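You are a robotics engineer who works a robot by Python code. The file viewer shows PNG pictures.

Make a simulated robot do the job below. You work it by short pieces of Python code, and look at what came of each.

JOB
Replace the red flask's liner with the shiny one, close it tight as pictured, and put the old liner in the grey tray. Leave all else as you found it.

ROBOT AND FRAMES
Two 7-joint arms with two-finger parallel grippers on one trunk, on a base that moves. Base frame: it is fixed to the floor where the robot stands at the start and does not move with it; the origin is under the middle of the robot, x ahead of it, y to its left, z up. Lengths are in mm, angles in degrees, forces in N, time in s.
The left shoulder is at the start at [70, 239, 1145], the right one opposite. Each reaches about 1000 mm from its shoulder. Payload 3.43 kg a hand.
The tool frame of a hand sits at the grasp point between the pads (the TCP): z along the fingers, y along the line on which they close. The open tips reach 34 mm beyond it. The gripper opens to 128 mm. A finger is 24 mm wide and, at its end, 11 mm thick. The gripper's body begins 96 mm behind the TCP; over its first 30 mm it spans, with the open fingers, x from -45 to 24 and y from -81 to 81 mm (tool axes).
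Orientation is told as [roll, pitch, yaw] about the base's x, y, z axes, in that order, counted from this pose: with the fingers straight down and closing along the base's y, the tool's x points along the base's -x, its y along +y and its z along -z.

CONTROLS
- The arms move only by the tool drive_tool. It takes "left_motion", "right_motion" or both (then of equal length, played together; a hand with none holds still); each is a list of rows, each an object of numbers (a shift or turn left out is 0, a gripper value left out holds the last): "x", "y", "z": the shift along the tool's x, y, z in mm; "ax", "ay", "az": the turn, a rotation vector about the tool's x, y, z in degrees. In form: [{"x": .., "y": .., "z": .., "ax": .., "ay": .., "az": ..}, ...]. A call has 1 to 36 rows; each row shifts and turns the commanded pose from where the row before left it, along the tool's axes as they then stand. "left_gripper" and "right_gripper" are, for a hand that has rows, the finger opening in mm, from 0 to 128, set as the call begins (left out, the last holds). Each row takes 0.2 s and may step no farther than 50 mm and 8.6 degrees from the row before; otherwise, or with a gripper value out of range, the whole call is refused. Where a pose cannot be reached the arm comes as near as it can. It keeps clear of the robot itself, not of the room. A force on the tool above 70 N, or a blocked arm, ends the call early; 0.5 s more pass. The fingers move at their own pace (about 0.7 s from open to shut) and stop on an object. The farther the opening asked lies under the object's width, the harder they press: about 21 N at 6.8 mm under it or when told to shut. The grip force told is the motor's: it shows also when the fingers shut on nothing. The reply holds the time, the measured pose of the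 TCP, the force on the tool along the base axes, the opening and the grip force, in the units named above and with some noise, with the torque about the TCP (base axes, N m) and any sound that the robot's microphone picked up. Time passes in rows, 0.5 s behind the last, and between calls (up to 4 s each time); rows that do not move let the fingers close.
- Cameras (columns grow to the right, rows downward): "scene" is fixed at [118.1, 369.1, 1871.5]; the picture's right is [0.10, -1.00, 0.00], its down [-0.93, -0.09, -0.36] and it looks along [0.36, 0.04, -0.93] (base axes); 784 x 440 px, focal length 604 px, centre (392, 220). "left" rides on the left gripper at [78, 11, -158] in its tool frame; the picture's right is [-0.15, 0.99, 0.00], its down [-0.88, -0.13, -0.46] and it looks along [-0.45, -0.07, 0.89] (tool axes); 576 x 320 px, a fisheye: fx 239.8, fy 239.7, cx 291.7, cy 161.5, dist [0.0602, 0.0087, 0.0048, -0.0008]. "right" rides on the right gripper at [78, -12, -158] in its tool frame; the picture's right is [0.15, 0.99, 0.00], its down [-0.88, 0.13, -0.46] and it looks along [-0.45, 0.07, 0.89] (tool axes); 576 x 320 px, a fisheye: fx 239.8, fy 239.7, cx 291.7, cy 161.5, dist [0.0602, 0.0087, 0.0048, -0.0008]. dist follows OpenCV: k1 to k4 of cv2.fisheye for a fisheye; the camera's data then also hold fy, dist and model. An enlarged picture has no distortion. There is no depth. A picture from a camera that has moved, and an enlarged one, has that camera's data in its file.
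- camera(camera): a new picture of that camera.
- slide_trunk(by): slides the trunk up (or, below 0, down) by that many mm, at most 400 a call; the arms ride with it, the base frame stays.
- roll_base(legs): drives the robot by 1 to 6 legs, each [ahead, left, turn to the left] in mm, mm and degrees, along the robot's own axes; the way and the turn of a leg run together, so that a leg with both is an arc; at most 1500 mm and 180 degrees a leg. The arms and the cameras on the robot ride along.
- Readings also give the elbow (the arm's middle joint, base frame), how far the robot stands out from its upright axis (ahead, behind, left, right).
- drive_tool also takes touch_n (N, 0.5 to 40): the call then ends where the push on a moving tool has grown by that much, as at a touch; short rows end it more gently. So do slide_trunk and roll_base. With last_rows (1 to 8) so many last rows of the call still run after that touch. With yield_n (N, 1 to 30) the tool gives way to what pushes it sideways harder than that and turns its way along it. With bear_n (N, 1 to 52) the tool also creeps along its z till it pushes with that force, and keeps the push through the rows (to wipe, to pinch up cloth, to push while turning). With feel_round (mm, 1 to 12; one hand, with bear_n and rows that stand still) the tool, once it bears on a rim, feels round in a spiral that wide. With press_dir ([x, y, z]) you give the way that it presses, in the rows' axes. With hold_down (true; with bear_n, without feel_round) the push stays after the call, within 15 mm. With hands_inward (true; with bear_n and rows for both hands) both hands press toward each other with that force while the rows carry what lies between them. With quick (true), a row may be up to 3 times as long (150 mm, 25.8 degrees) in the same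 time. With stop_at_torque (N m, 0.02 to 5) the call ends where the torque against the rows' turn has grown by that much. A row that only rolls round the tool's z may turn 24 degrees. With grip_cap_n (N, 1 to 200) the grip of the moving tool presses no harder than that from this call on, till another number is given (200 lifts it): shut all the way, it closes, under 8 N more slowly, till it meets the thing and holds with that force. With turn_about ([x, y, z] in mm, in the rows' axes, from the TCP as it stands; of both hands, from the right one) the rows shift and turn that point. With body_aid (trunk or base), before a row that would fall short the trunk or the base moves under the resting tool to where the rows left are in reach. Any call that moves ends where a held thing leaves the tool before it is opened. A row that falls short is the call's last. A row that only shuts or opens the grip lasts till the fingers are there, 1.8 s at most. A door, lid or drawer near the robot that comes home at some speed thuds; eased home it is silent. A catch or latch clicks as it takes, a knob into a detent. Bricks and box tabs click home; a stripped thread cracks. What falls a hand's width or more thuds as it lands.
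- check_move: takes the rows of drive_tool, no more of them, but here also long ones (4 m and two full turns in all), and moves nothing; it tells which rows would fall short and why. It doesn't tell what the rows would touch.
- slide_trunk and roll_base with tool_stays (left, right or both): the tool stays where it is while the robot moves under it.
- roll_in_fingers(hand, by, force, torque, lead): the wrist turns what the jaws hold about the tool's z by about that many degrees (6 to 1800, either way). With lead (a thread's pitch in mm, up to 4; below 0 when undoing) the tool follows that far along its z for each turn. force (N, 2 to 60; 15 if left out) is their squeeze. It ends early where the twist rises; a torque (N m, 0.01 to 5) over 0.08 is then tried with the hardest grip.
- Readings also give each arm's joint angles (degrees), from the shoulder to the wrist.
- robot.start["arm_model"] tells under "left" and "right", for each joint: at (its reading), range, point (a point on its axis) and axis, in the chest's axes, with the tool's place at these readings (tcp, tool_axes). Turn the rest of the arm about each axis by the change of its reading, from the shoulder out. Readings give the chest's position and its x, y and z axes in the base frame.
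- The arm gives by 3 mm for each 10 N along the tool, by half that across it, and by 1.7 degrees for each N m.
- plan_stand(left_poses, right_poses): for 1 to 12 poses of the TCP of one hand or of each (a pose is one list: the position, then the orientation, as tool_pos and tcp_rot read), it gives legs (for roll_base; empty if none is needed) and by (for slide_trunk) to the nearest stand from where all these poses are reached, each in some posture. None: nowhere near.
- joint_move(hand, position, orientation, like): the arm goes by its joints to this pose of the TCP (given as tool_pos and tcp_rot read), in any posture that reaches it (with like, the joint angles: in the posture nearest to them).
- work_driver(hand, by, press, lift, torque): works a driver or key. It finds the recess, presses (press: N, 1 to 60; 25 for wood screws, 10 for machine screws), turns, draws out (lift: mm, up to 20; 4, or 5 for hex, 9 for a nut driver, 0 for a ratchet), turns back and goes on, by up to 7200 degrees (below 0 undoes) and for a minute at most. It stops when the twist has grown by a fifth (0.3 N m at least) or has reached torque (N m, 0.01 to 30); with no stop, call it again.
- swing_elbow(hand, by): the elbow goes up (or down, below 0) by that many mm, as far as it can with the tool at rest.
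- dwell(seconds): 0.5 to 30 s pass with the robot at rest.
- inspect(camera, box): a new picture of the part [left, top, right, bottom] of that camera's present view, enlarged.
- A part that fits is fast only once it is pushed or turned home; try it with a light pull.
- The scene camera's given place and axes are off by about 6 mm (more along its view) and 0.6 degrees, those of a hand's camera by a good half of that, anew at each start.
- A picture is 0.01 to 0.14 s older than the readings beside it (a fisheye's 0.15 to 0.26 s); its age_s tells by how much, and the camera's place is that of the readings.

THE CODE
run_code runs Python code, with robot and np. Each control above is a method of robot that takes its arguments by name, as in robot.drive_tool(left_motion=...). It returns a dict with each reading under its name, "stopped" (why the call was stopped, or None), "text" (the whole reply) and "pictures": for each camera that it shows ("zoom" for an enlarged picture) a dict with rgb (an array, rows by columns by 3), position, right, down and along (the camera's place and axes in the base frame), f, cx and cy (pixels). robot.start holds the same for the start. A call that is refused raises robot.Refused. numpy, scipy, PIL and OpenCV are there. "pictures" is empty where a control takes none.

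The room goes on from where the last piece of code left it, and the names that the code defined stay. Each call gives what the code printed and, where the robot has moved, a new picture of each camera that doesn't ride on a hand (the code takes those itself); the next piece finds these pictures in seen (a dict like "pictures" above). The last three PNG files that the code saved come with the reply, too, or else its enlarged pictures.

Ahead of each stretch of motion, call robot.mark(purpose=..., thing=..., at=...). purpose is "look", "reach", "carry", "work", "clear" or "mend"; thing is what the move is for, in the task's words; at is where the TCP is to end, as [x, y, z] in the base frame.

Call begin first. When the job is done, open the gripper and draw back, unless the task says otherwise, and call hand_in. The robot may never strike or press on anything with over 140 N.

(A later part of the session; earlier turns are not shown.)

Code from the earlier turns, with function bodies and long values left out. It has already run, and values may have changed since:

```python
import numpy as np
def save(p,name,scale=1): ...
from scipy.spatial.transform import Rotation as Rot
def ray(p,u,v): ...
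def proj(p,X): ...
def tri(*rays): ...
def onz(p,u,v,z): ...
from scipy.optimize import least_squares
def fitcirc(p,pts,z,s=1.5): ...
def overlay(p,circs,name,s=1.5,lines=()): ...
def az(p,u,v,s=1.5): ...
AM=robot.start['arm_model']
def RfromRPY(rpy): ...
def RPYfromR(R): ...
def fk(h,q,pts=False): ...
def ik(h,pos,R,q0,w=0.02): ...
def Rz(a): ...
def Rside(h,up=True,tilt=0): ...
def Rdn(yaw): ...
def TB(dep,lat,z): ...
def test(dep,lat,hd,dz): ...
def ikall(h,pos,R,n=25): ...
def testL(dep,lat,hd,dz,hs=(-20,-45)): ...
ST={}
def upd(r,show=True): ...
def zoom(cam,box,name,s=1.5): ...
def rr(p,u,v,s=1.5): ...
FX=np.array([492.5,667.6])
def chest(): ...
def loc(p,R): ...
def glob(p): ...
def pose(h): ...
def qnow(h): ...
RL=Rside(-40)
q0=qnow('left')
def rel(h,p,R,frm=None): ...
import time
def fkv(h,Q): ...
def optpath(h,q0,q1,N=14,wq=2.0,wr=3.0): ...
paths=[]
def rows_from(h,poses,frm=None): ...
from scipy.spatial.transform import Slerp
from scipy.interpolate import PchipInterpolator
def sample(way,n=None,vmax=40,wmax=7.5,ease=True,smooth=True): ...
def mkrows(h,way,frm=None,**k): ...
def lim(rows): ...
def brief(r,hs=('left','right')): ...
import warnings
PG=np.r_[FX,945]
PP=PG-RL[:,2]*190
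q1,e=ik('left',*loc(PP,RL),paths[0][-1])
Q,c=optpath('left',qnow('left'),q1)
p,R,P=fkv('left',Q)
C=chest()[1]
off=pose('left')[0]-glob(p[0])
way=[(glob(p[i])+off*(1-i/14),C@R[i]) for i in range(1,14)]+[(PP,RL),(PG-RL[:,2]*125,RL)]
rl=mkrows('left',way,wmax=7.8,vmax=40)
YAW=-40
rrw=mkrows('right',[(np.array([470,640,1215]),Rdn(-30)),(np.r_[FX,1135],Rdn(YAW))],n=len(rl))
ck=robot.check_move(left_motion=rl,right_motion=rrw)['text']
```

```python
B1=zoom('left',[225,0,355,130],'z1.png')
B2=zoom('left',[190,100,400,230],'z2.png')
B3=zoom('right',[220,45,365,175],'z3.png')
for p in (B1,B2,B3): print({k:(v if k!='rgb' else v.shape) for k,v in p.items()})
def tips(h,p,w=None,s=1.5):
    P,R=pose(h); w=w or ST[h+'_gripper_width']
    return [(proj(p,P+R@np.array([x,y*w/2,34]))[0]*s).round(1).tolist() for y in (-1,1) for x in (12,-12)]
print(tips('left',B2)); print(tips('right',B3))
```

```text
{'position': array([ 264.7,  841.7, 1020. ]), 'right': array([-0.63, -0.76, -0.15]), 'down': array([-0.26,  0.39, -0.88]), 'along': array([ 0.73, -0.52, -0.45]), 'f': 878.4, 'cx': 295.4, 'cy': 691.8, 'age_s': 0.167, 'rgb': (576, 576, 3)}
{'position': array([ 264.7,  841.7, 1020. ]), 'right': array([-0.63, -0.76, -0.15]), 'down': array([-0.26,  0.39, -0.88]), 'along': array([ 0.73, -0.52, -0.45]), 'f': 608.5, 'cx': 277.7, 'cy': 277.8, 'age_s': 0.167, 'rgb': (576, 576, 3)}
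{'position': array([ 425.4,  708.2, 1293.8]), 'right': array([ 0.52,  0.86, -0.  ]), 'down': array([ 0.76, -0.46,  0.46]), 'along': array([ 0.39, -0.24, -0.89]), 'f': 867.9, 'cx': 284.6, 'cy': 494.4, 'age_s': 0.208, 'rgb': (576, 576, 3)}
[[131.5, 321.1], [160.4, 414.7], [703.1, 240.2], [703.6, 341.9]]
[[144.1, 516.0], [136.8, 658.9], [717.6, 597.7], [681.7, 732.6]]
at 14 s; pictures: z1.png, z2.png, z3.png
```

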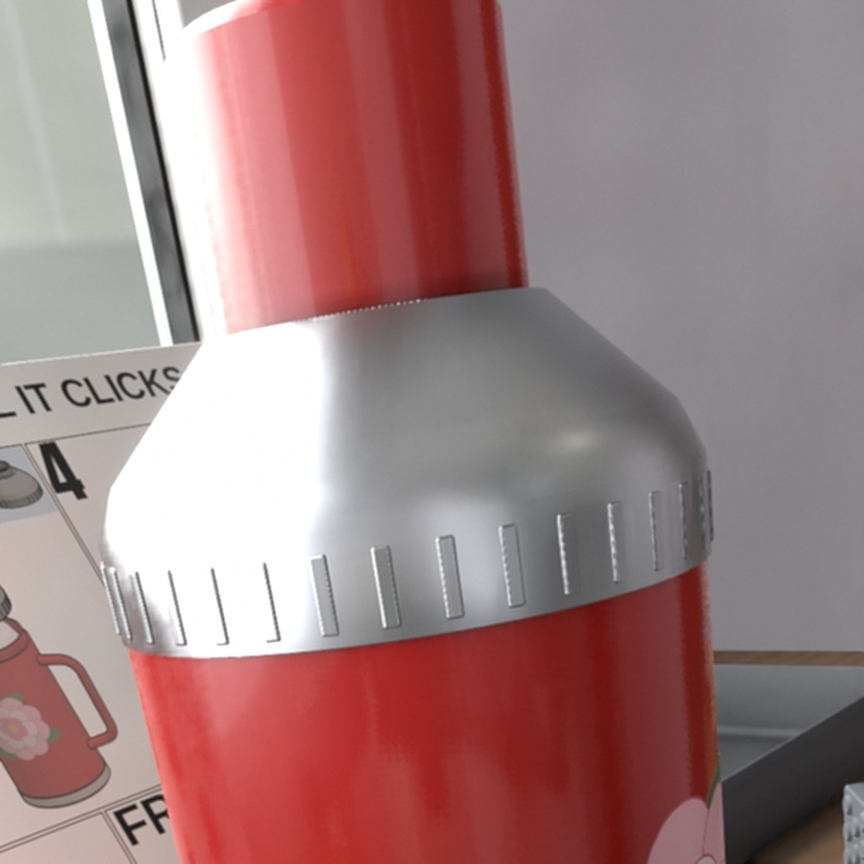

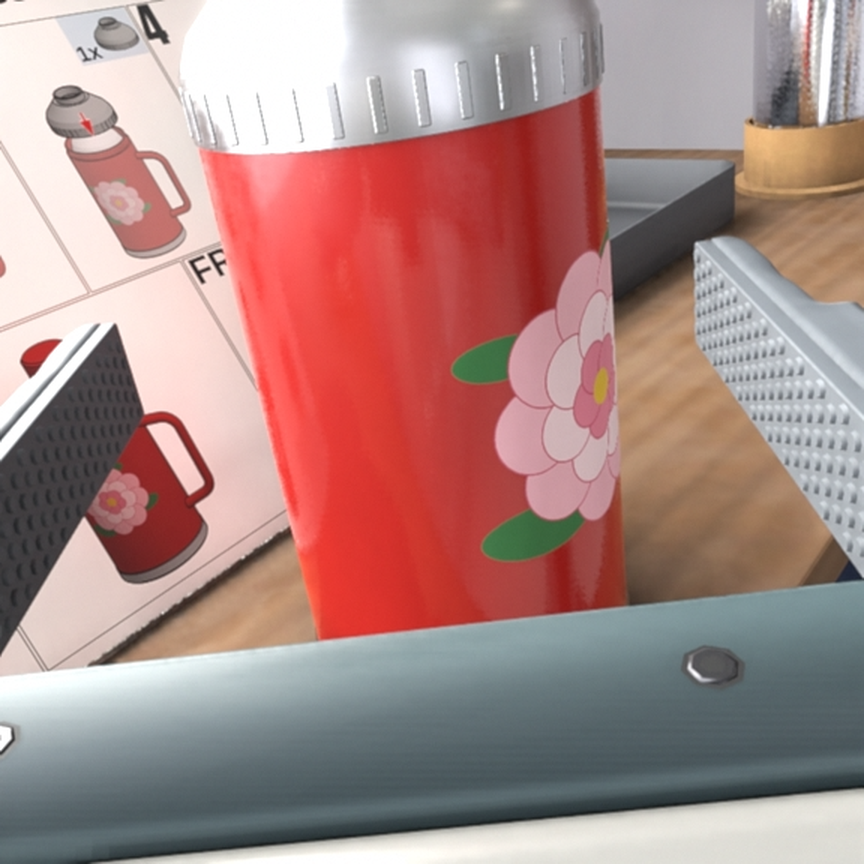

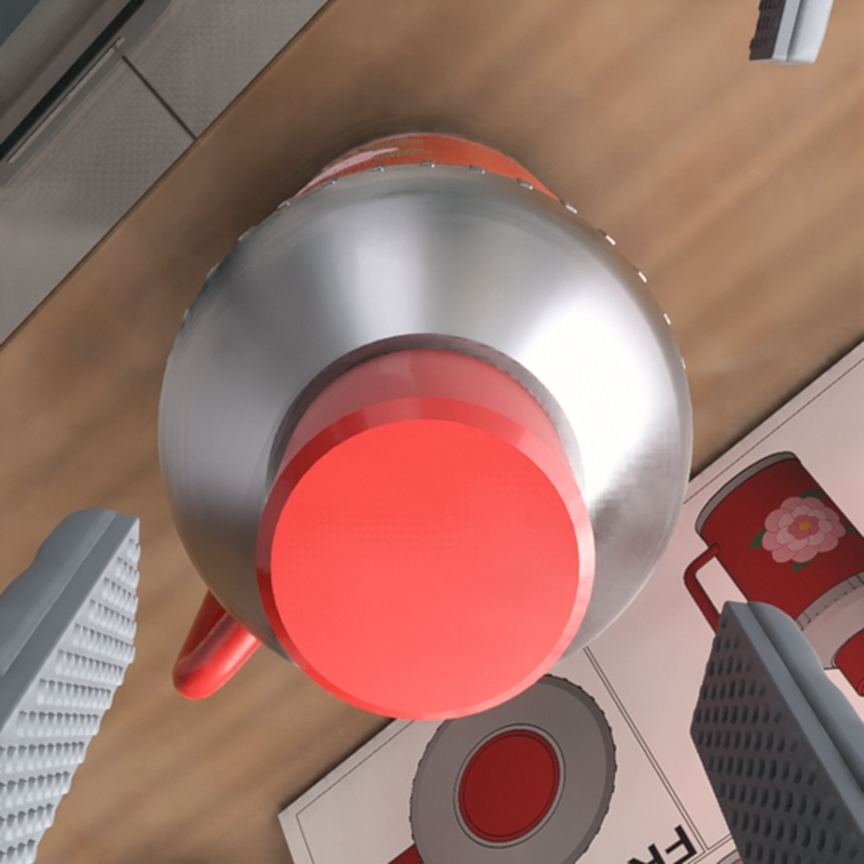

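```python
cupB=[(271,570),(295,487),(350,438),(425,419),(500,438),(555,488),(579,566),(555,645),(500,694),(425,713),(345,692),(293,645)]
for z in (1072,1075,1078): print('cup',z,fitcirc(B3,cupB,z))
shB=[(160,420),(185,320),(250,228),(330,181),(430,164),(525,183),(610,240),(670,325),(692,420),(680,510),(640,590),(180,530),(230,612)]
for z in (990,995,1000): print('sh',z,fitcirc(B3,shB,z))
a=[az(B2,*q) for q in [(202,155),(240,315),(290,520),(318,635)]]; b=[az(B2,*q) for q in [(599,90),(608,220),(620,480),(628,600)]]
print(np.round(a,2),np.round(b,2))
cam=B2['position'][:2]; d=FX-cam; print(np.degrees(np.arctan2(d[1],d[0])),np.linalg.norm(d))
m=(np.mean(a)+np.mean(b))/2; hw=(np.mean(a)-np.mean(b))/2; print('mid',m,'r',np.linalg.norm(d)*np.sin(np.radians(hw)))
P,R=pose('left'); X=cam+np.linalg.norm(d)*np.array([np.cos(np.radians(m)),np.sin(np.radians(m))]); print(X,'in tool',R.T@(np.r_[X,945]-P),'FX in tool',R.T@(np.r_[FX,945]-P))
print('left tip in right cam',onz(B3,779/1.5,62/1.5,956), P+R@np.array([12,-65,34]))
print(R)
```

```text
cup 1072 (array([493.25, 666.48,  27.69]), np.float64(0.2127476418621299))
cup 1075 (array([492.33, 667.04,  27.31]), np.float64(0.20987008140484065))
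cup 1078 (array([491.41, 667.61,  26.94]), np.float64(0.20699252092224896))
sh 990 (array([493.1 , 666.66,  62.57]), np.float64(0.3880805872440405))
sh 995 (array([491.98, 667.35,  61.54]), np.float64(0.3816934808477228))
sh 1000 (array([490.87, 668.03,  60.51]), np.float64(0.3753063745169456))
[-25.37 -25.28 -25.21 -25.17] [-49.32 -49.44 -49.32 -49.44]
-37.38948237943574 286.7117890844393
mid -37.31935447297661 r 59.90904145703162
[492.71 667.88] in tool [  0.06  -1.54 126.55] FX in tool [  0.06  -1.19 126.57]
left tip in right cam [464.64 778.72 956.  ] [462.19 775.93 956.39]
[[-0.   -0.64  0.77]
 [ 0.   -0.77 -0.64]
 [ 1.    0.    0.01]]
at 14 s; pictures: none, as the robot has not moved
```

```python
FX=np.array([492.3,667.2])
P,R=pose('left'); PG=P+R@np.array([0,-0.2,126.3]); PG[2]=945
rl=mkrows('left',[(PG,RL)],vmax=22)
rrw=mkrows('right',[(np.r_[FX,1074],Rdn(YAW))],n=len(rl))
robot.mark(purpose='reach',thing='red flask body and cup',at=PG.round().tolist())
brief(robot.drive_tool(left_motion=rl,right_motion=rrw))
Z=dict(x=0,y=0,z=0,ax=0,ay=0,az=0)
B4=zoom('left',[150,0,430,240],'z1.png')
```

```text
left [493.0, 666.5, 945.1] [-98.0, 89.7, 42.0] F [0.6, 0.0, -0.3] T [-0.04, 0.01, 0.01] w 127.9 g 0.0 q [-3, -8, 28, 112, -98, 80, -74]
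right [493.4, 666.4, 1076.9] [0.2, -0.4, -40.1] F [0.0, -0.3, -0.3] T [0.0, 0.02, 0.01] w 89.9 g 0.0 q [94, -7, -95, 85, -86, 85, -38]
t 16.0 stopped: None ["left joints allow a turn about the tool's z of: [100.0, -60.0]", "right joints allow a turn about the tool's z of: [210.0, -130.0]"]
at 16 s; pictures: scene, z1.png
```

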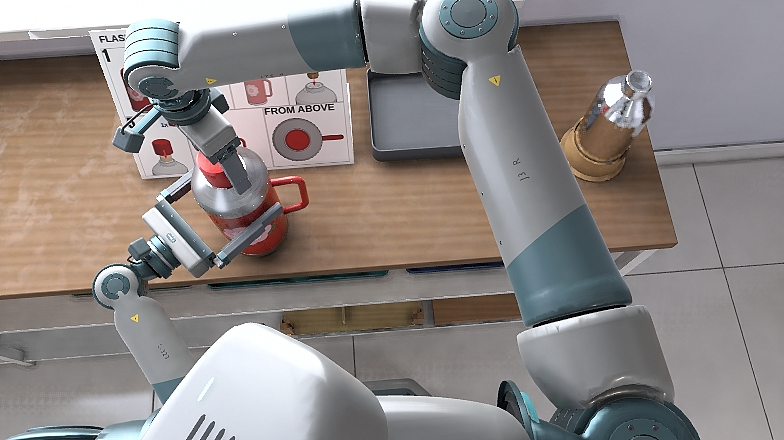

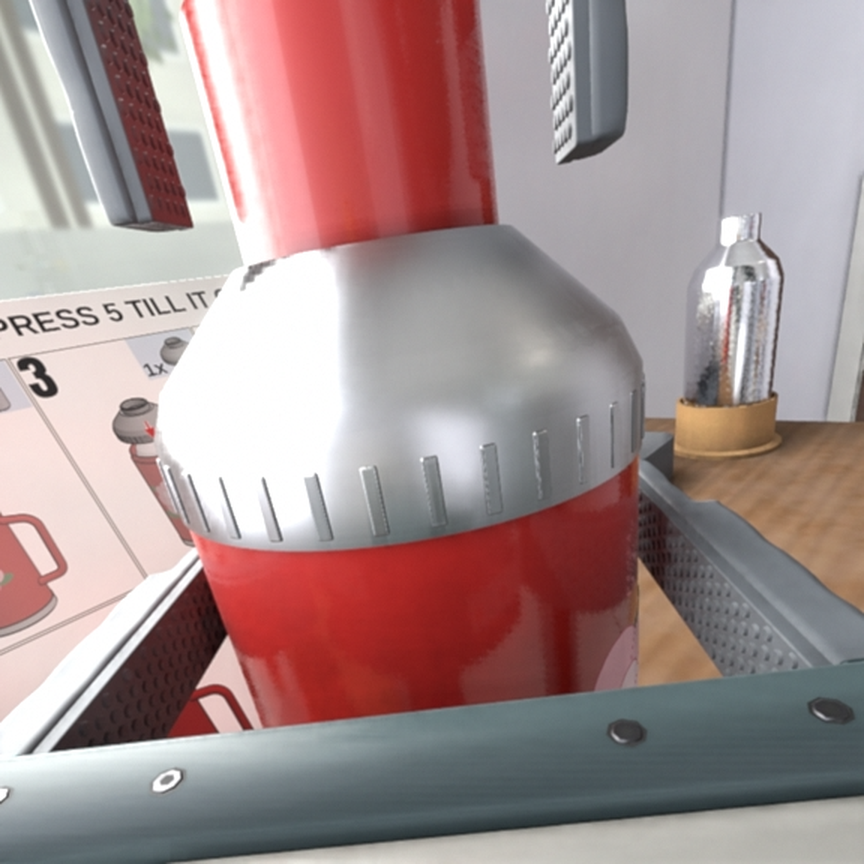

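```python
brief(robot.drive_tool(left_motion=[Z],right_motion=[Z],left_gripper=0,right_gripper=0))
B5=zoom('left',[150,0,430,240],'z1.png')
B6=zoom('right',[200,60,385,245],'z2.png')
```

```text
left [493.5, 666.7, 945.4] [-90.5, 89.9, 49.4] F [0.2, -1.3, 0.4] T [0.1, -0.04, -0.04] w 118.2 g 20.9 q [-3, -8, 28, 112, -98, 81, -74]
right [493.5, 666.6, 1076.7] [0.1, -0.4, -40.1] F [0.2, -0.5, -0.3] T [-0.02, 0.04, -0.01] w 59.5 g 20.8 q [94, -7, -95, 85, -86, 85, -38]
t 17.1 stopped: None ["left joints allow a turn about the tool's z of: [100.0, -60.0]", "right joints allow a turn about the tool's z of: [210.0, -130.0]", 'heard: pop']
at 17 s; pictures: scene, z1.png, z2.png
```

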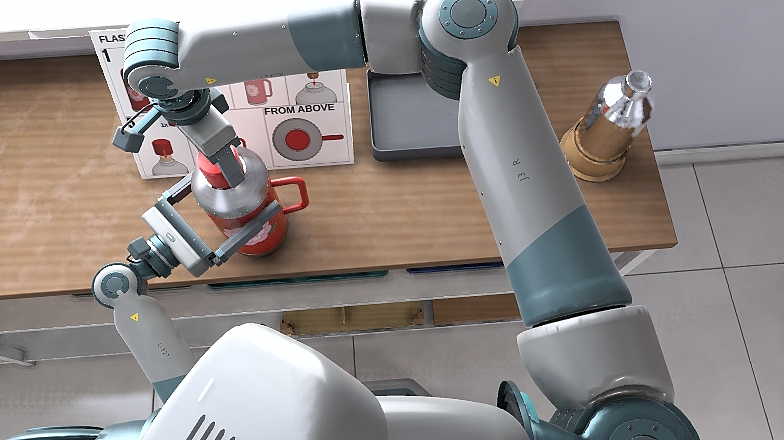

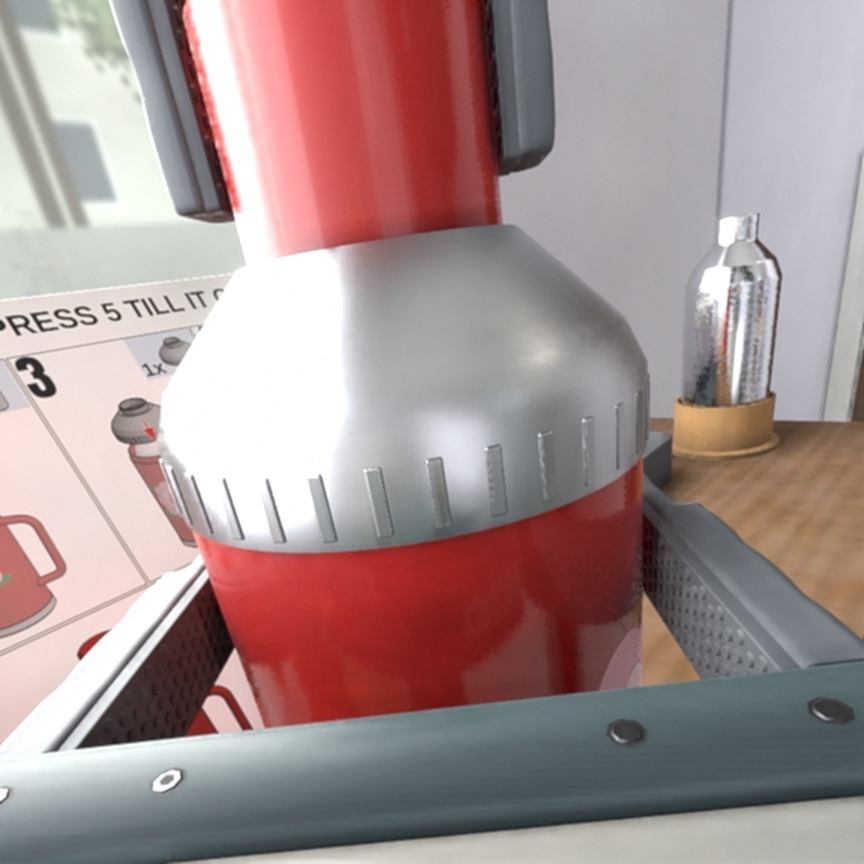

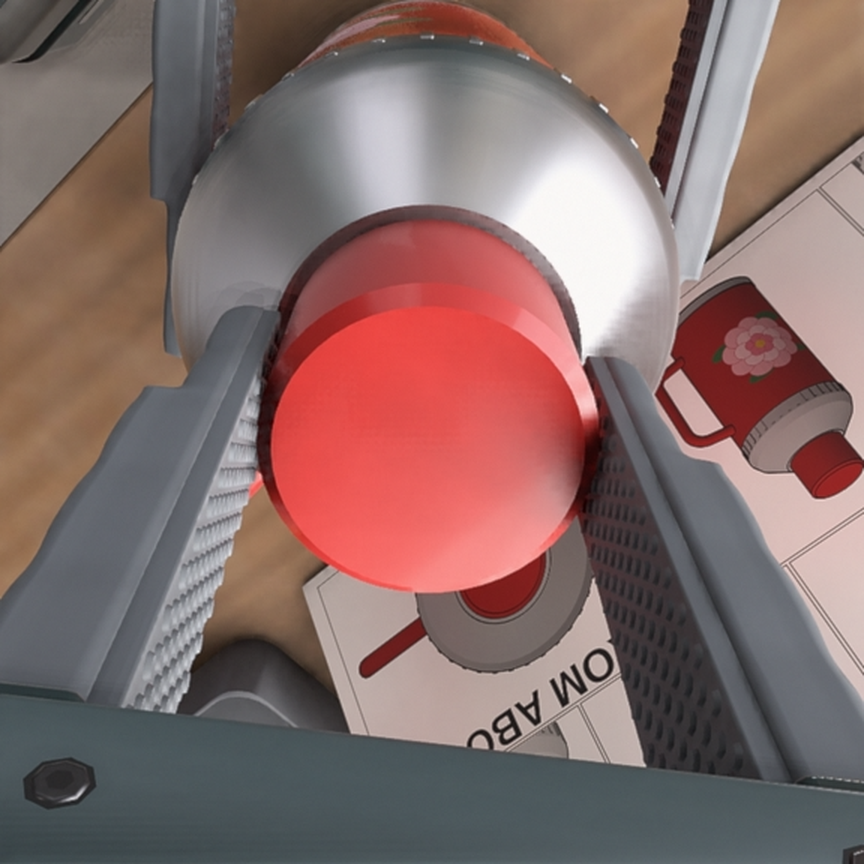

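```python
cupC=[(272,445),(295,372),(350,324),(428,305),(505,324),(560,372),(584,445),(560,520),(505,568),(428,587),(350,566),(296,520)]
c,_=fitcirc(B6,cupC,1075); print(c,_)
CUP_P,CUP_R=pose('right'); CUP_IN=CUP_R.T@(np.array([c[0],c[1],1028])-CUP_P); print('cup bottom centre in tool',CUP_IN)
robot.mark(purpose='work',thing='cup of the red flask',at=[493,667,1132])
P,R=pose('right')
rows=rows_from('right',[(P+np.array([0,0,d]),R) for d in (2,5,9,14,22,34,48,56)])
brief(robot.drive_tool(right_motion=rows))
B7=zoom('left',[170,0,400,150],'z1.png')
B8=zoom('right',[200,60,385,245],'z2.png')
```

```text
[491.58 667.34  27.07] 0.23038934241336761
cup bottom centre in tool [ 2.28 -0.76 48.68]
left [493.5, 666.7, 945.4] [-91.6, 89.9, 48.3] F [-0.2, -1.1, 0.0] T [0.09, -0.01, -0.04] w 118.2 g 21.3 q [-3, -8, 28, 112, -98, 81, -74]
right [494.4, 665.2, 1131.5] [0.1, -0.4, -40.1] F [0.6, -0.1, -0.6] T [0.03, 0.02, -0.02] w 59.5 g 21.0 q [98, -7, -91, 84, -82, 89, -39]
t 19.2 stopped: None ["right joints allow a turn about the tool's z of: [230.0, -130.0]"]
at 19 s; pictures: scene, z1.png, z2.png
```

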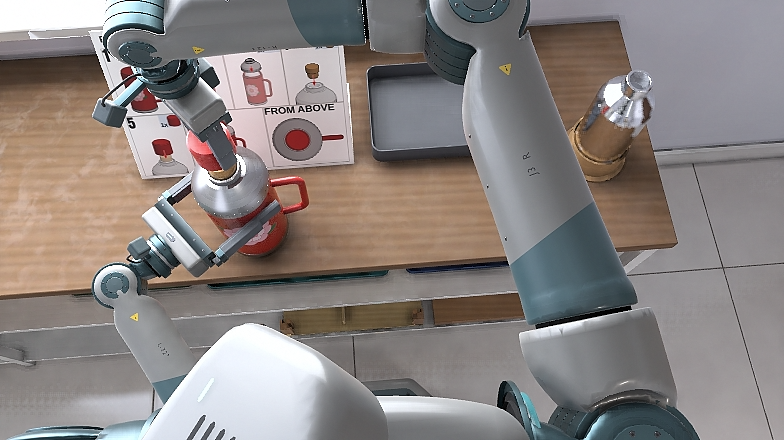

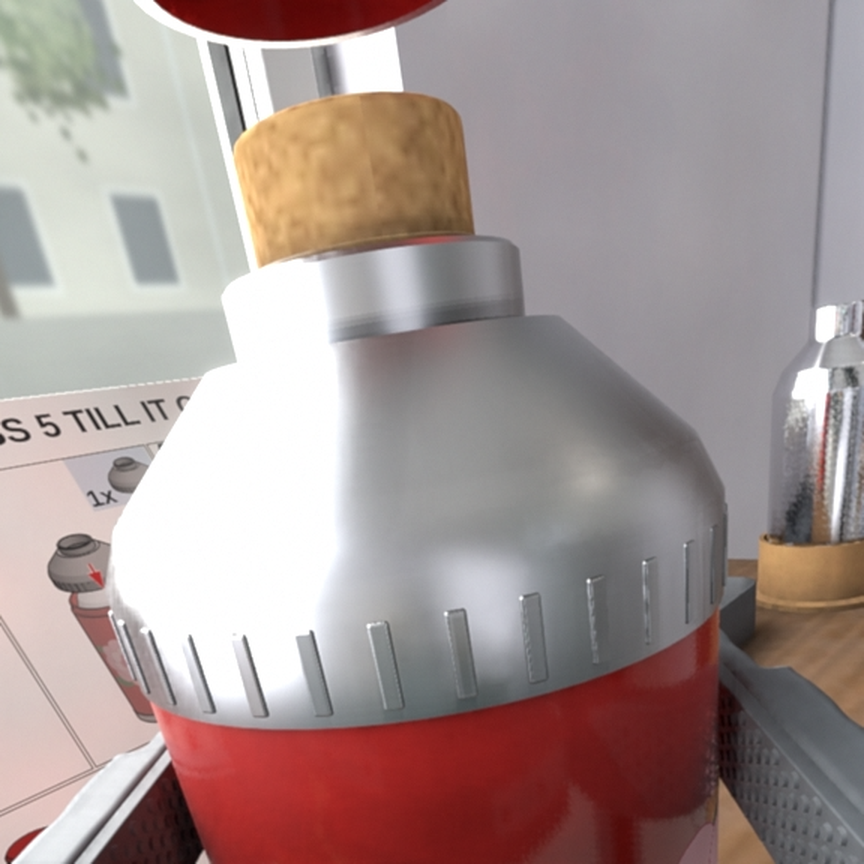

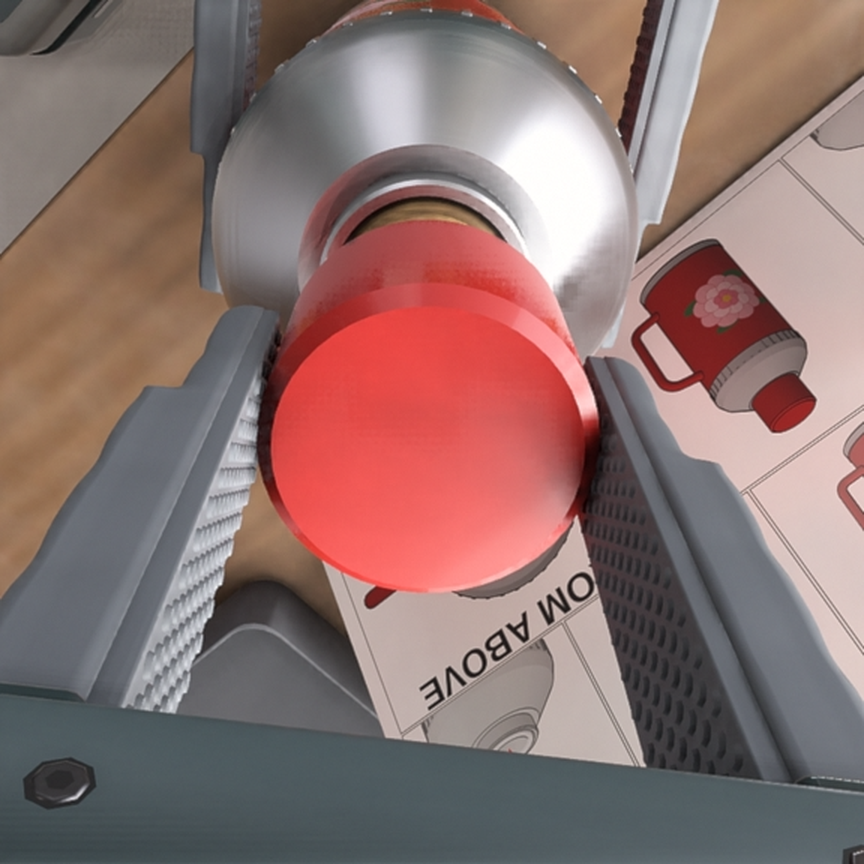

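```python
def zat(p,u,v,axis,r,s=1.5):
    o,d=ray(p,u/s,v/s); a=d[0]**2+d[1]**2; w=o[:2]-axis; b=2*(w@d[:2]); c=w@w-r*r
    t=(-b-np.sqrt(max(b*b-4*a*c,0)))/(2*a); return round(float(o[2]+t*d[2]),1)
def rad(p,q1,q2,axis):
    return round(float(np.linalg.norm(axis-p['position'][:2])*np.sin(np.radians(abs(az(p,*q1)-az(p,*q2))/2))),1)
print('cork r',rad(B7,(236,160),(464,130),FX),'collar r',rad(B7,(225,310),(521,265),FX),'ledge r',rad(B7,(204,375),(560,317),FX),'rim',rad(B7,(120,620),(724,520),FX))
print('cork top',zat(B7,350,93,FX,21),'cork bottom/collar top',zat(B7,370,246,FX,26),'ledge',zat(B7,390,333,FX,33),'rim low',zat(B7,450,715,FX,61),'cup bottom far',zat(B7,300,45,FX,30))
CUP_AT=TB(640,165,779)
P,R=pose('right'); tgt=CUP_AT+np.array([0,0,48.7+8])
robot.mark(purpose='carry',thing='cup of the red flask',at=(CUP_AT+[0,0,48.7]).round().tolist())
way=[(TB(610,470,1128),Rdn(YAW)),(TB(632,260,1010),Rdn(YAW)),(tgt+[0,0,45],Rdn(YAW)),(tgt,Rdn(YAW))]
rows=mkrows('right',way); print(lim(rows),robot.check_move(right_motion=rows)['text'])
brief(robot.drive_tool(right_motion=rows),['right'])
print(tgt)
def down(h,n,step,touch,**k):
    return robot.drive_tool(**{h+'_motion':[dict(z=step)]*n},touch_n=touch,**k)
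brief(down('right',10,1.6,3),['right'])
```

```text
cork r 19.1 collar r 26.6 ledge r 32.8 rim 59.9
cork top 1061.5 cork bottom/collar top 1042.7 ledge 1030.9 rim low 981.6 cup bottom far 1064.6
(15, np.float64(43.9), np.float64(0.2)) every row is in reach
right [598.7, 275.1, 833.5] [0.2, 0.3, -40.0] F [-0.7, 0.0, -0.7] T [0.01, -0.01, -0.04] w 59.5 g 21.2 q [74, 40, -106, 102, -109, 67, -63]
t 23.2 stopped: None ["right joints allow a turn about the tool's z of: [270.0, -110.0]"]
[601.52 274.52 835.7 ]
right [600.4, 275.7, 826.0] [0.2, 0.3, -40.0] F [-0.2, -0.2, 0.0] T [0.0, -0.03, 0.02] w 59.5 g 20.7 q [74, 40, -107, 101, -108, 66, -63]
t 25.1 stopped: stopped in row 7 (right hand): the force on the tool changed by as much as was asked; the commanded pose now lies on the row's line, as far along as the tool got ["right joints allow a turn about the tool's z of: [270.0, -110.0]", "stopped in row 7 (right hand): the force on the tool changed by as much as was asked; the commanded pose now lies on the row's line, as far along as the tool got"]
at 25 s; pictures: scene
```

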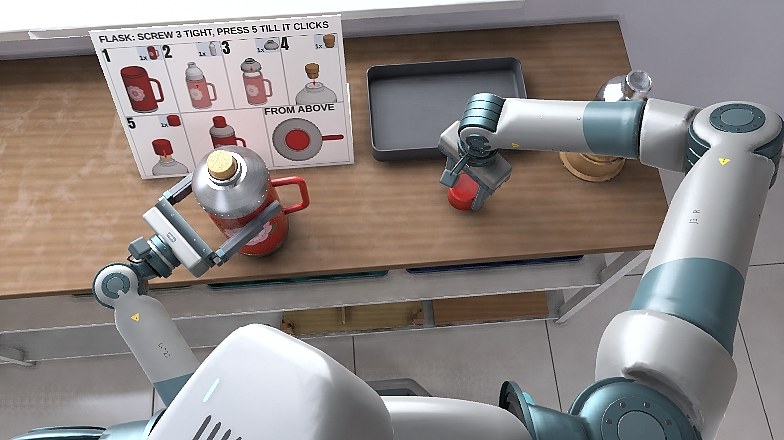

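```python
CUP_SET=pose('right')
robot.mark(purpose='clear',thing='cup of the red flask',at=[600,276,826])
brief(robot.drive_tool(right_motion=[Z],right_gripper=76),['right'])
P,R=pose('right')
robot.mark(purpose='reach',thing='cork of the red flask',at=[492,667,1080])
way=[(P+[0,0,50],Rdn(YAW)),(TB(632,250,1010),Rdn(YAW)),(TB(612,450,1122),Rdn(YAW)),(np.r_[FX,1122]+TB(0,-15,0),Rdn(YAW)),(np.r_[FX,1100],Rdn(YAW))]
rows=mkrows('right',way); print(lim(rows))
brief(robot.drive_tool(right_motion=rows,right_gripper=72),['right'])
C1=zoom('right',[220,60,365,200],'z1.png')
C2=zoom('left',[170,0,400,150],'z2.png')
```

```text
right [597.5, 275.3, 826.9] [0.2, 0.3, -40.0] F [0.8, -1.1, -0.5] T [-0.03, 0.02, -0.01] w 76.5 g 0.1 q [74, 40, -107, 101, -108, 66, -63]
t 25.7 stopped: None ["right joints allow a turn about the tool's z of: [270.0, -110.0]"]
(16, np.float64(42.1), np.float64(0.2))
right [495.3, 669.4, 1099.4] [-0.2, 0.1, -40.0] F [-0.4, 1.0, 0.6] T [-0.03, 0.03, 0.03] w 71.4 g 0.0 q [96, -7, -94, 84, -84, 86, -39]
t 30.1 stopped: None ["right joints allow a turn about the tool's z of: [230.0, -130.0]"]
at 30 s; pictures: scene, z1.png, z2.png
```

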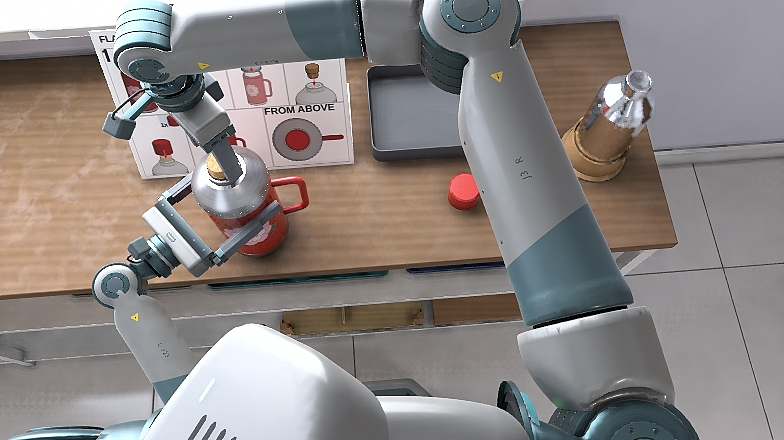

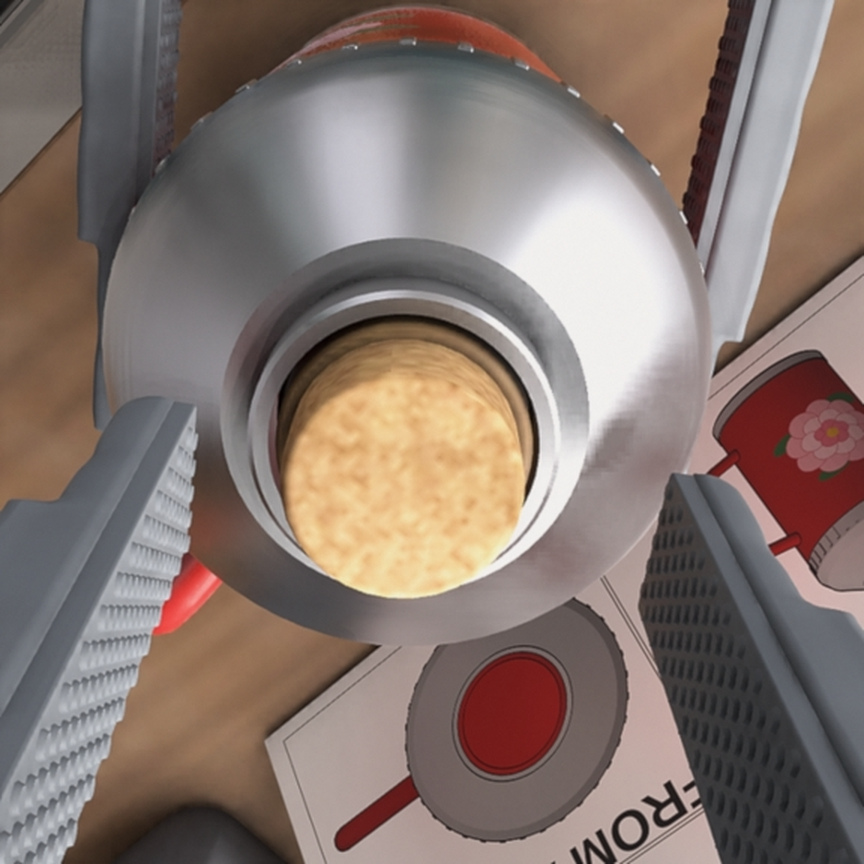

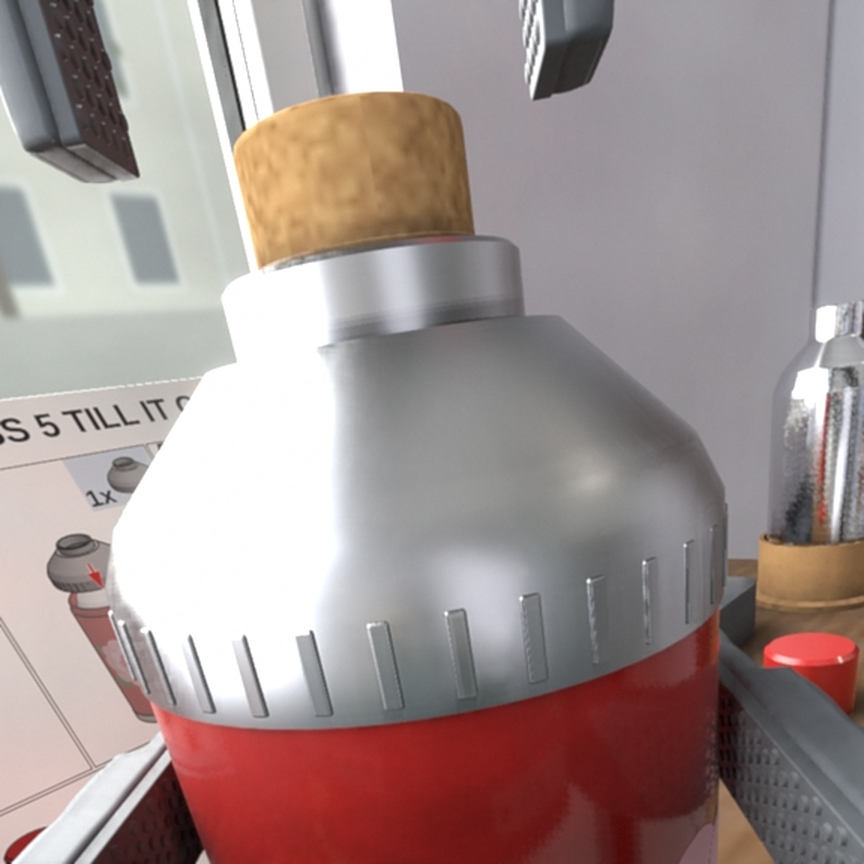

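```python
ck=[(284,480),(300,420),(345,380),(405,364),(465,380),(508,420),(524,480),(508,540),(465,583),(405,597),(345,581),(300,540)]
for z in (1058,1061,1064): print('cork',z,fitcirc(C1,ck,z))
lg=[(221,420),(245,330),(310,263),(405,238),(500,262),(565,330),(590,420),(570,505),(240,500)]
for z in (1027,1030): print('ledge',z,fitcirc(C1,lg,z))
ci=[(276,440),(293,380),(340,332),(408,314),(475,332),(520,380),(538,440)]
for z in (1040,1043): print('collar in',z,fitcirc(C1,ci,z))
P,R=pose('right')
for y,uv in ((1,(139,177)),(-1,(553,96))):
    for x in (-12,12):
        X=P+R@np.array([x,y*36.5,34]); print(y,x,X,(proj(C2,X)[0]*1.5).round())
```

```text
cork 1058 (array([492.6 , 666.73,  19.76]), np.float64(0.4285569472126447))
cork 1061 (array([491.66, 667.39,  19.47]), np.float64(0.4221542039121431))
cork 1064 (array([490.72, 668.05,  19.17]), np.float64(0.41575146057887125))
ledge 1027 (array([493.13, 665.96,  33.92]), np.float64(0.35812654461501126))
ledge 1030 (array([492.31, 666.54,  33.48]), np.float64(0.35349160236977184))
collar in 1040 (array([492.09, 667.2 ,  22.62]), np.float64(0.22624988071857288))
collar in 1043 (array([491.24, 667.8 ,  22.31]), np.float64(0.22314773430484536))
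1 -12 [ 527.83  689.59 1065.25] [146. 174.]
1 12 [ 509.45  705.02 1065.29] [ 87. 135.]
-1 -12 [ 480.91  633.67 1065.51] [541.  96.]
-1 12 [ 462.52  649.1  1065.55] [557.  39.]
at 30 s; pictures: none, as the robot has not moved
```

```python
FX=np.array([491.8,667.3])
rows=mkrows('right',[(np.r_[FX,1079],Rdn(YAW))],n=3)
brief(robot.drive_tool(right_motion=rows,right_gripper=56),['right'])
brief(robot.drive_tool(right_motion=[Z],right_gripper=0),['right'])
CORK_P,CORK_R=pose('right')
C3=zoom('left',[170,0,400,150],'z1.png')
robot.mark(purpose='work',thing='cork of the red flask',at=[492,667,1115])
P,R=pose('right')
rows=rows_from('right',[(P+np.array([0,0,d]),R) for d in (2,5,8,12,16,21,27,33,36)])
brief(robot.drive_tool(right_motion=rows))
C4=zoom('left',[170,0,400,150],'z2.png')
C5=zoom('right',[220,60,365,200],'z3.png')
```

```text
right [491.4, 667.1, 1077.0] [-0.2, -0.3, -40.0] F [-0.1, 0.1, 0.8] T [-0.02, 0.0, 0.0] w 56.4 g 0.1 q [94, -7, -95, 85, -85, 85, -38]
t 31.1 stopped: None ["right joints allow a turn about the tool's z of: [210.0, -130.0]"]
right [491.7, 667.1, 1077.5] [-0.1, 0.0, -40.1] F [-0.9, 0.2, -0.6] T [0.0, 0.02, 0.03] w 37.5 g 20.9 q [94, -7, -95, 85, -85, 85, -38]
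t 32.0 stopped: None ["right joints allow a turn about the tool's z of: [210.0, -130.0]"]
left [494.4, 665.9, 947.0] [-83.2, 89.9, 56.7] F [0.4, -1.1, 0.0] T [0.03, -0.06, -0.04] w 118.2 g 21.0 q [-3, -8, 28, 112, -98, 81, -74]
right [491.2, 666.4, 1114.2] [-0.1, 0.0, -40.1] F [-0.3, -1.0, -0.4] T [0.01, -0.01, -0.02] w 37.5 g 21.2 q [97, -7, -92, 85, -83, 87, -38]
t 34.2 stopped: None ["right joints allow a turn about the tool's z of: [230.0, -130.0]"]
at 34 s; pictures: scene, z1.png, z2.png, z3.png
```

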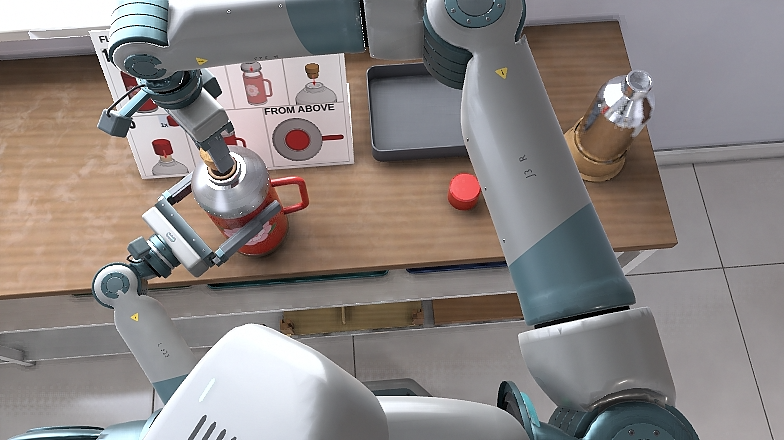

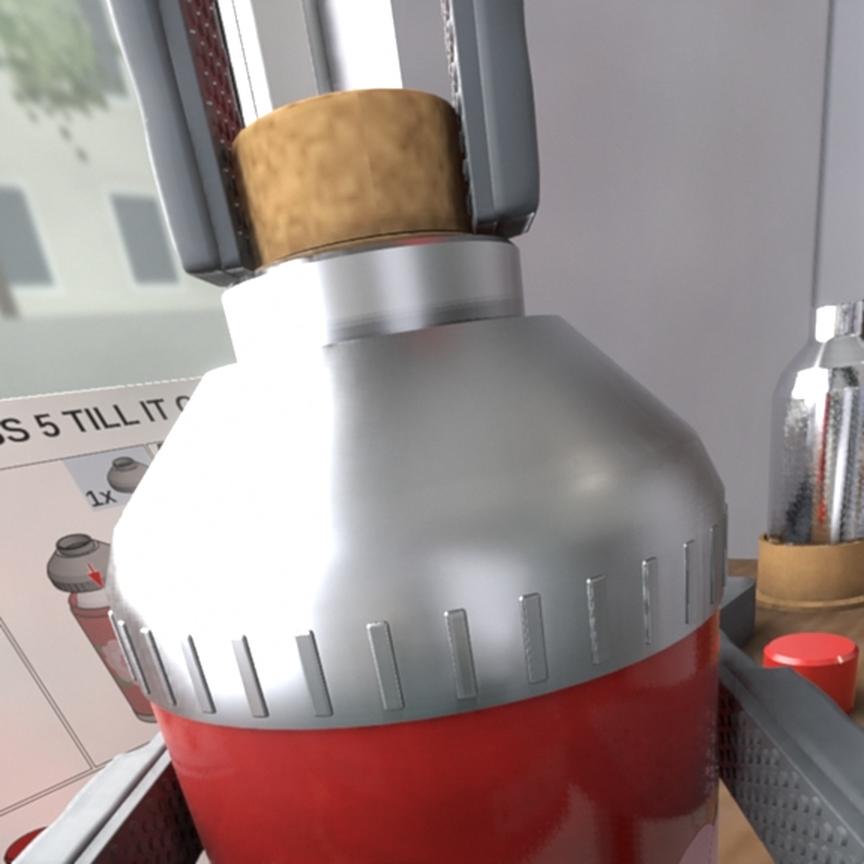

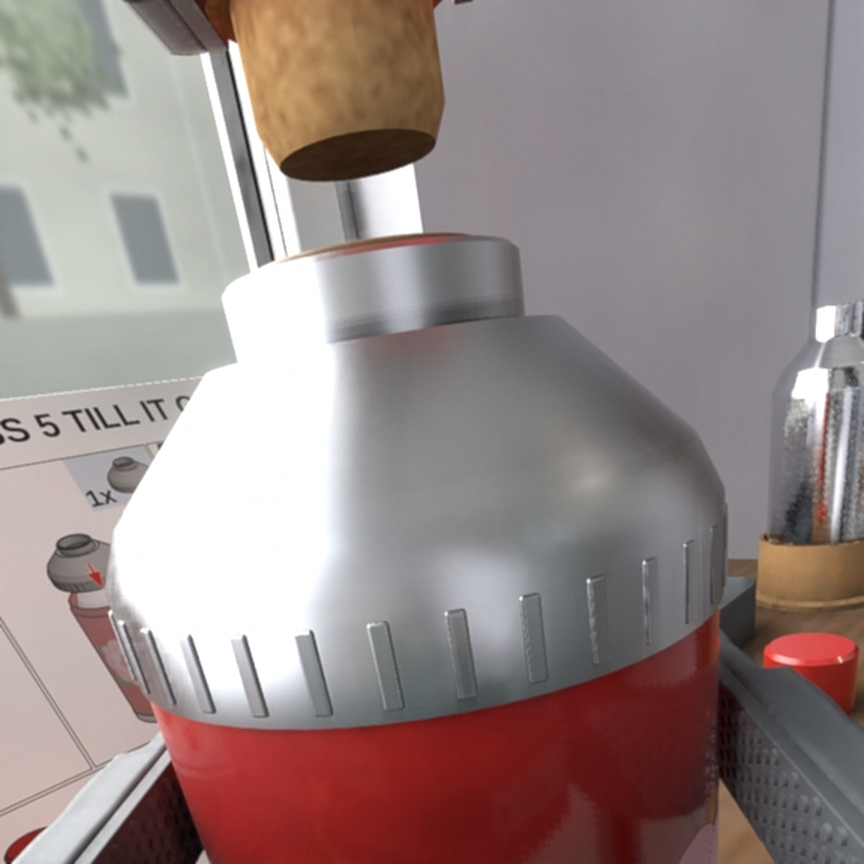

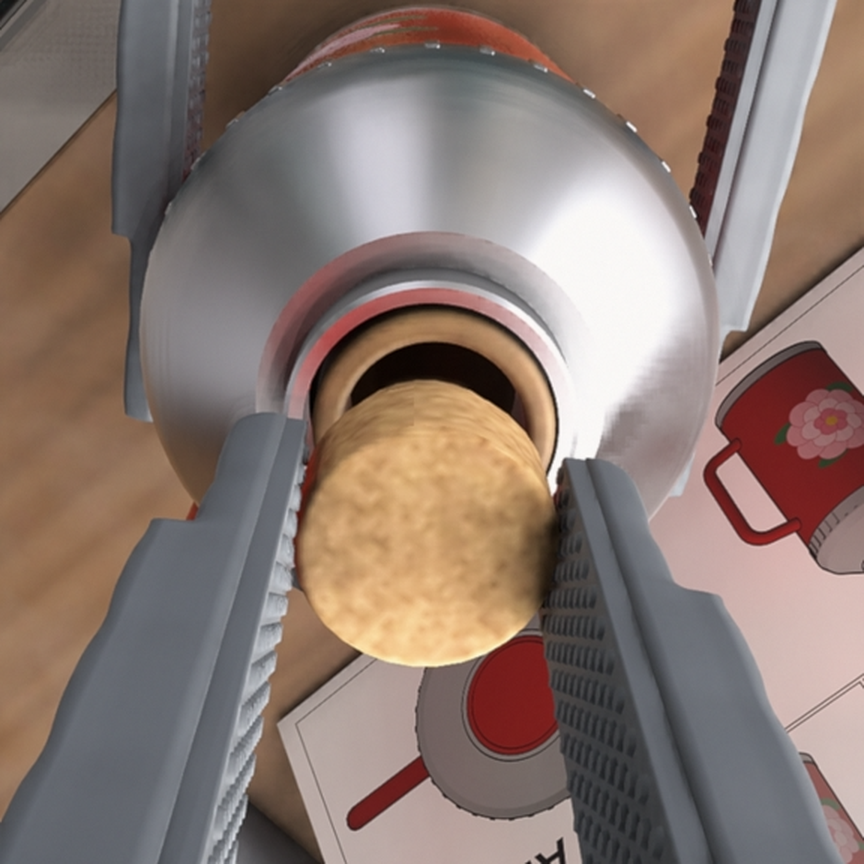

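```python
print('plug r',rad(C4,(250,90),(443,95),FX),'bottom r',rad(C4,(280,168),(436,143),FX),'bottom z',zat(C4,355,131,FX,12.5))
CORK_AT=TB(575,240,778)
P,R=pose('right'); tgt=CORK_AT+np.array([0,0,54+9])
robot.mark(purpose='carry',thing='cork of the red flask',at=(CORK_AT+[0,0,54]).round().tolist())
way=[(TB(598,480,1116),Rdn(YAW)),(TB(580,305,1010),Rdn(YAW)),(tgt+[0,0,45],Rdn(YAW)),(tgt,Rdn(YAW))]
rows=mkrows('right',way); print(lim(rows))
brief(robot.drive_tool(right_motion=rows),['right'])
brief(down('right',12,1.5,2.5),['right'])
C6=zoom('right',[220,60,365,200],'z1.png')
```

```text
plug r 15.4 bottom r 13.2 bottom z 1059.2
(14, np.float64(41.1), np.float64(0.1))
right [526.0, 339.5, 840.3] [0.2, 0.0, -40.0] F [-0.6, -0.1, -0.3] T [0.01, 0.01, -0.04] w 37.5 g 21.3 q [75, 34, -110, 112, -113, 70, -46]
t 38.2 stopped: None ["right joints allow a turn about the tool's z of: [250.0, -140.0]"]
right [523.7, 337.4, 833.9] [0.2, 0.0, -40.0] F [0.1, -0.9, 0.5] T [0.03, -0.01, 0.0] w 37.5 g 20.3 q [75, 34, -110, 112, -114, 69, -46]
t 40.0 stopped: stopped in row 7 (right hand): the force on the tool changed by as much as was asked; the commanded pose now lies on the row's line, as far along as the tool got ["right joints allow a turn about the tool's z of: [250.0, -140.0]", "stopped in row 7 (right hand): the force on the tool changed by as much as was asked; the commanded pose now lies on the row's line, as far along as the tool got"]
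at 40 s; pictures: scene, z1.png
```

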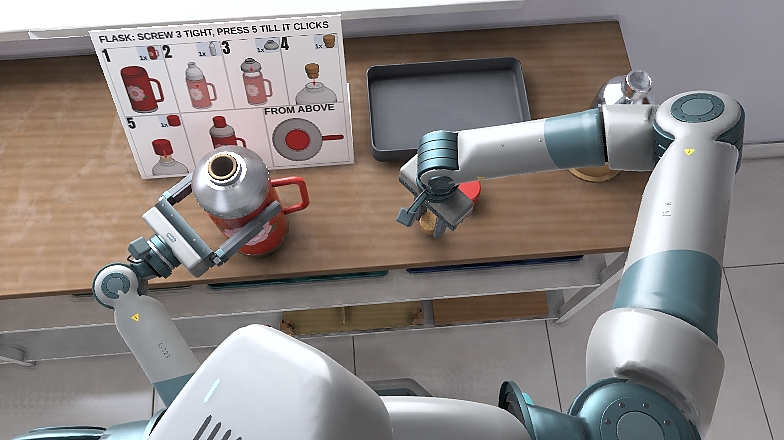

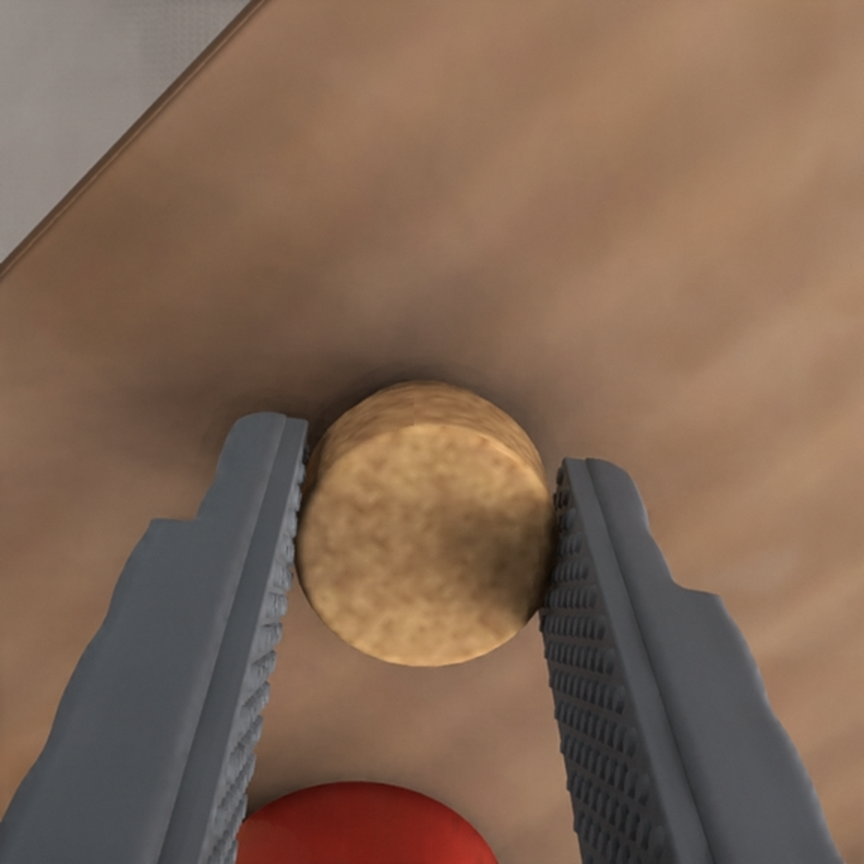

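```python
CORK_SET=pose('right')
robot.mark(purpose='clear',thing='cork of the red flask',at=[524,337,834])
brief(robot.drive_tool(right_motion=[Z],right_gripper=62),['right'])
C7=zoom('right',[220,60,365,200],'z3.png')
P,R=pose('right')
Y0=-245
robot.mark(purpose='reach',thing='shoulder of the red flask',at=[492,667,1066])
way=[(P+[0,0,45],Rdn(-42)),(TB(580,275,990),Rdn(-90)),(TB(592,400,1105),Rdn(-160)),(TB(600,545,1115),Rdn(-228)),(np.r_[FX,1088],Rdn(Y0))]
rows=mkrows('right',way,wmax=8.2); print(lim(rows))
ck=robot.check_move(right_motion=rows)['text']; print(ck)
if 'every row' in ck:
    brief(robot.drive_tool(right_motion=rows,right_gripper=72))
    D1=zoom('right',[220,60,365,200],'z1.png')
    D2=zoom('left',[170,0,400,150],'z2.png')
```

```text
right [523.7, 337.1, 834.0] [0.2, 0.1, -40.0] F [0.7, -0.4, -0.6] T [0.04, 0.03, 0.03] w 61.5 g 0.0 q [75, 34, -110, 112, -114, 69, -46]
t 41.0 stopped: None ["right joints allow a turn about the tool's z of: [250.0, -140.0]"]
(28, np.float64(31.8), np.float64(7.9))
every row is in reach
left [494.1, 665.9, 946.9] [-84.2, 90.0, 55.7] F [-0.4, -1.0, -0.1] T [0.08, 0.02, 0.01] w 118.2 g 21.3 q [-3, -8, 28, 113, -98, 81, -74]
right [491.5, 669.4, 1089.5] [0.0, 0.3, 115.1] F [-1.1, -0.5, -0.3] T [0.04, -0.01, -0.01] w 71.8 g 0.1 q [94, -7, -93, 84, -86, 88, 166]
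t 47.7 stopped: None ["right joints allow a turn about the tool's z of: [0.0, -330.0]"]
at 48 s; pictures: scene, z3.png, z1.png, z2.png
```

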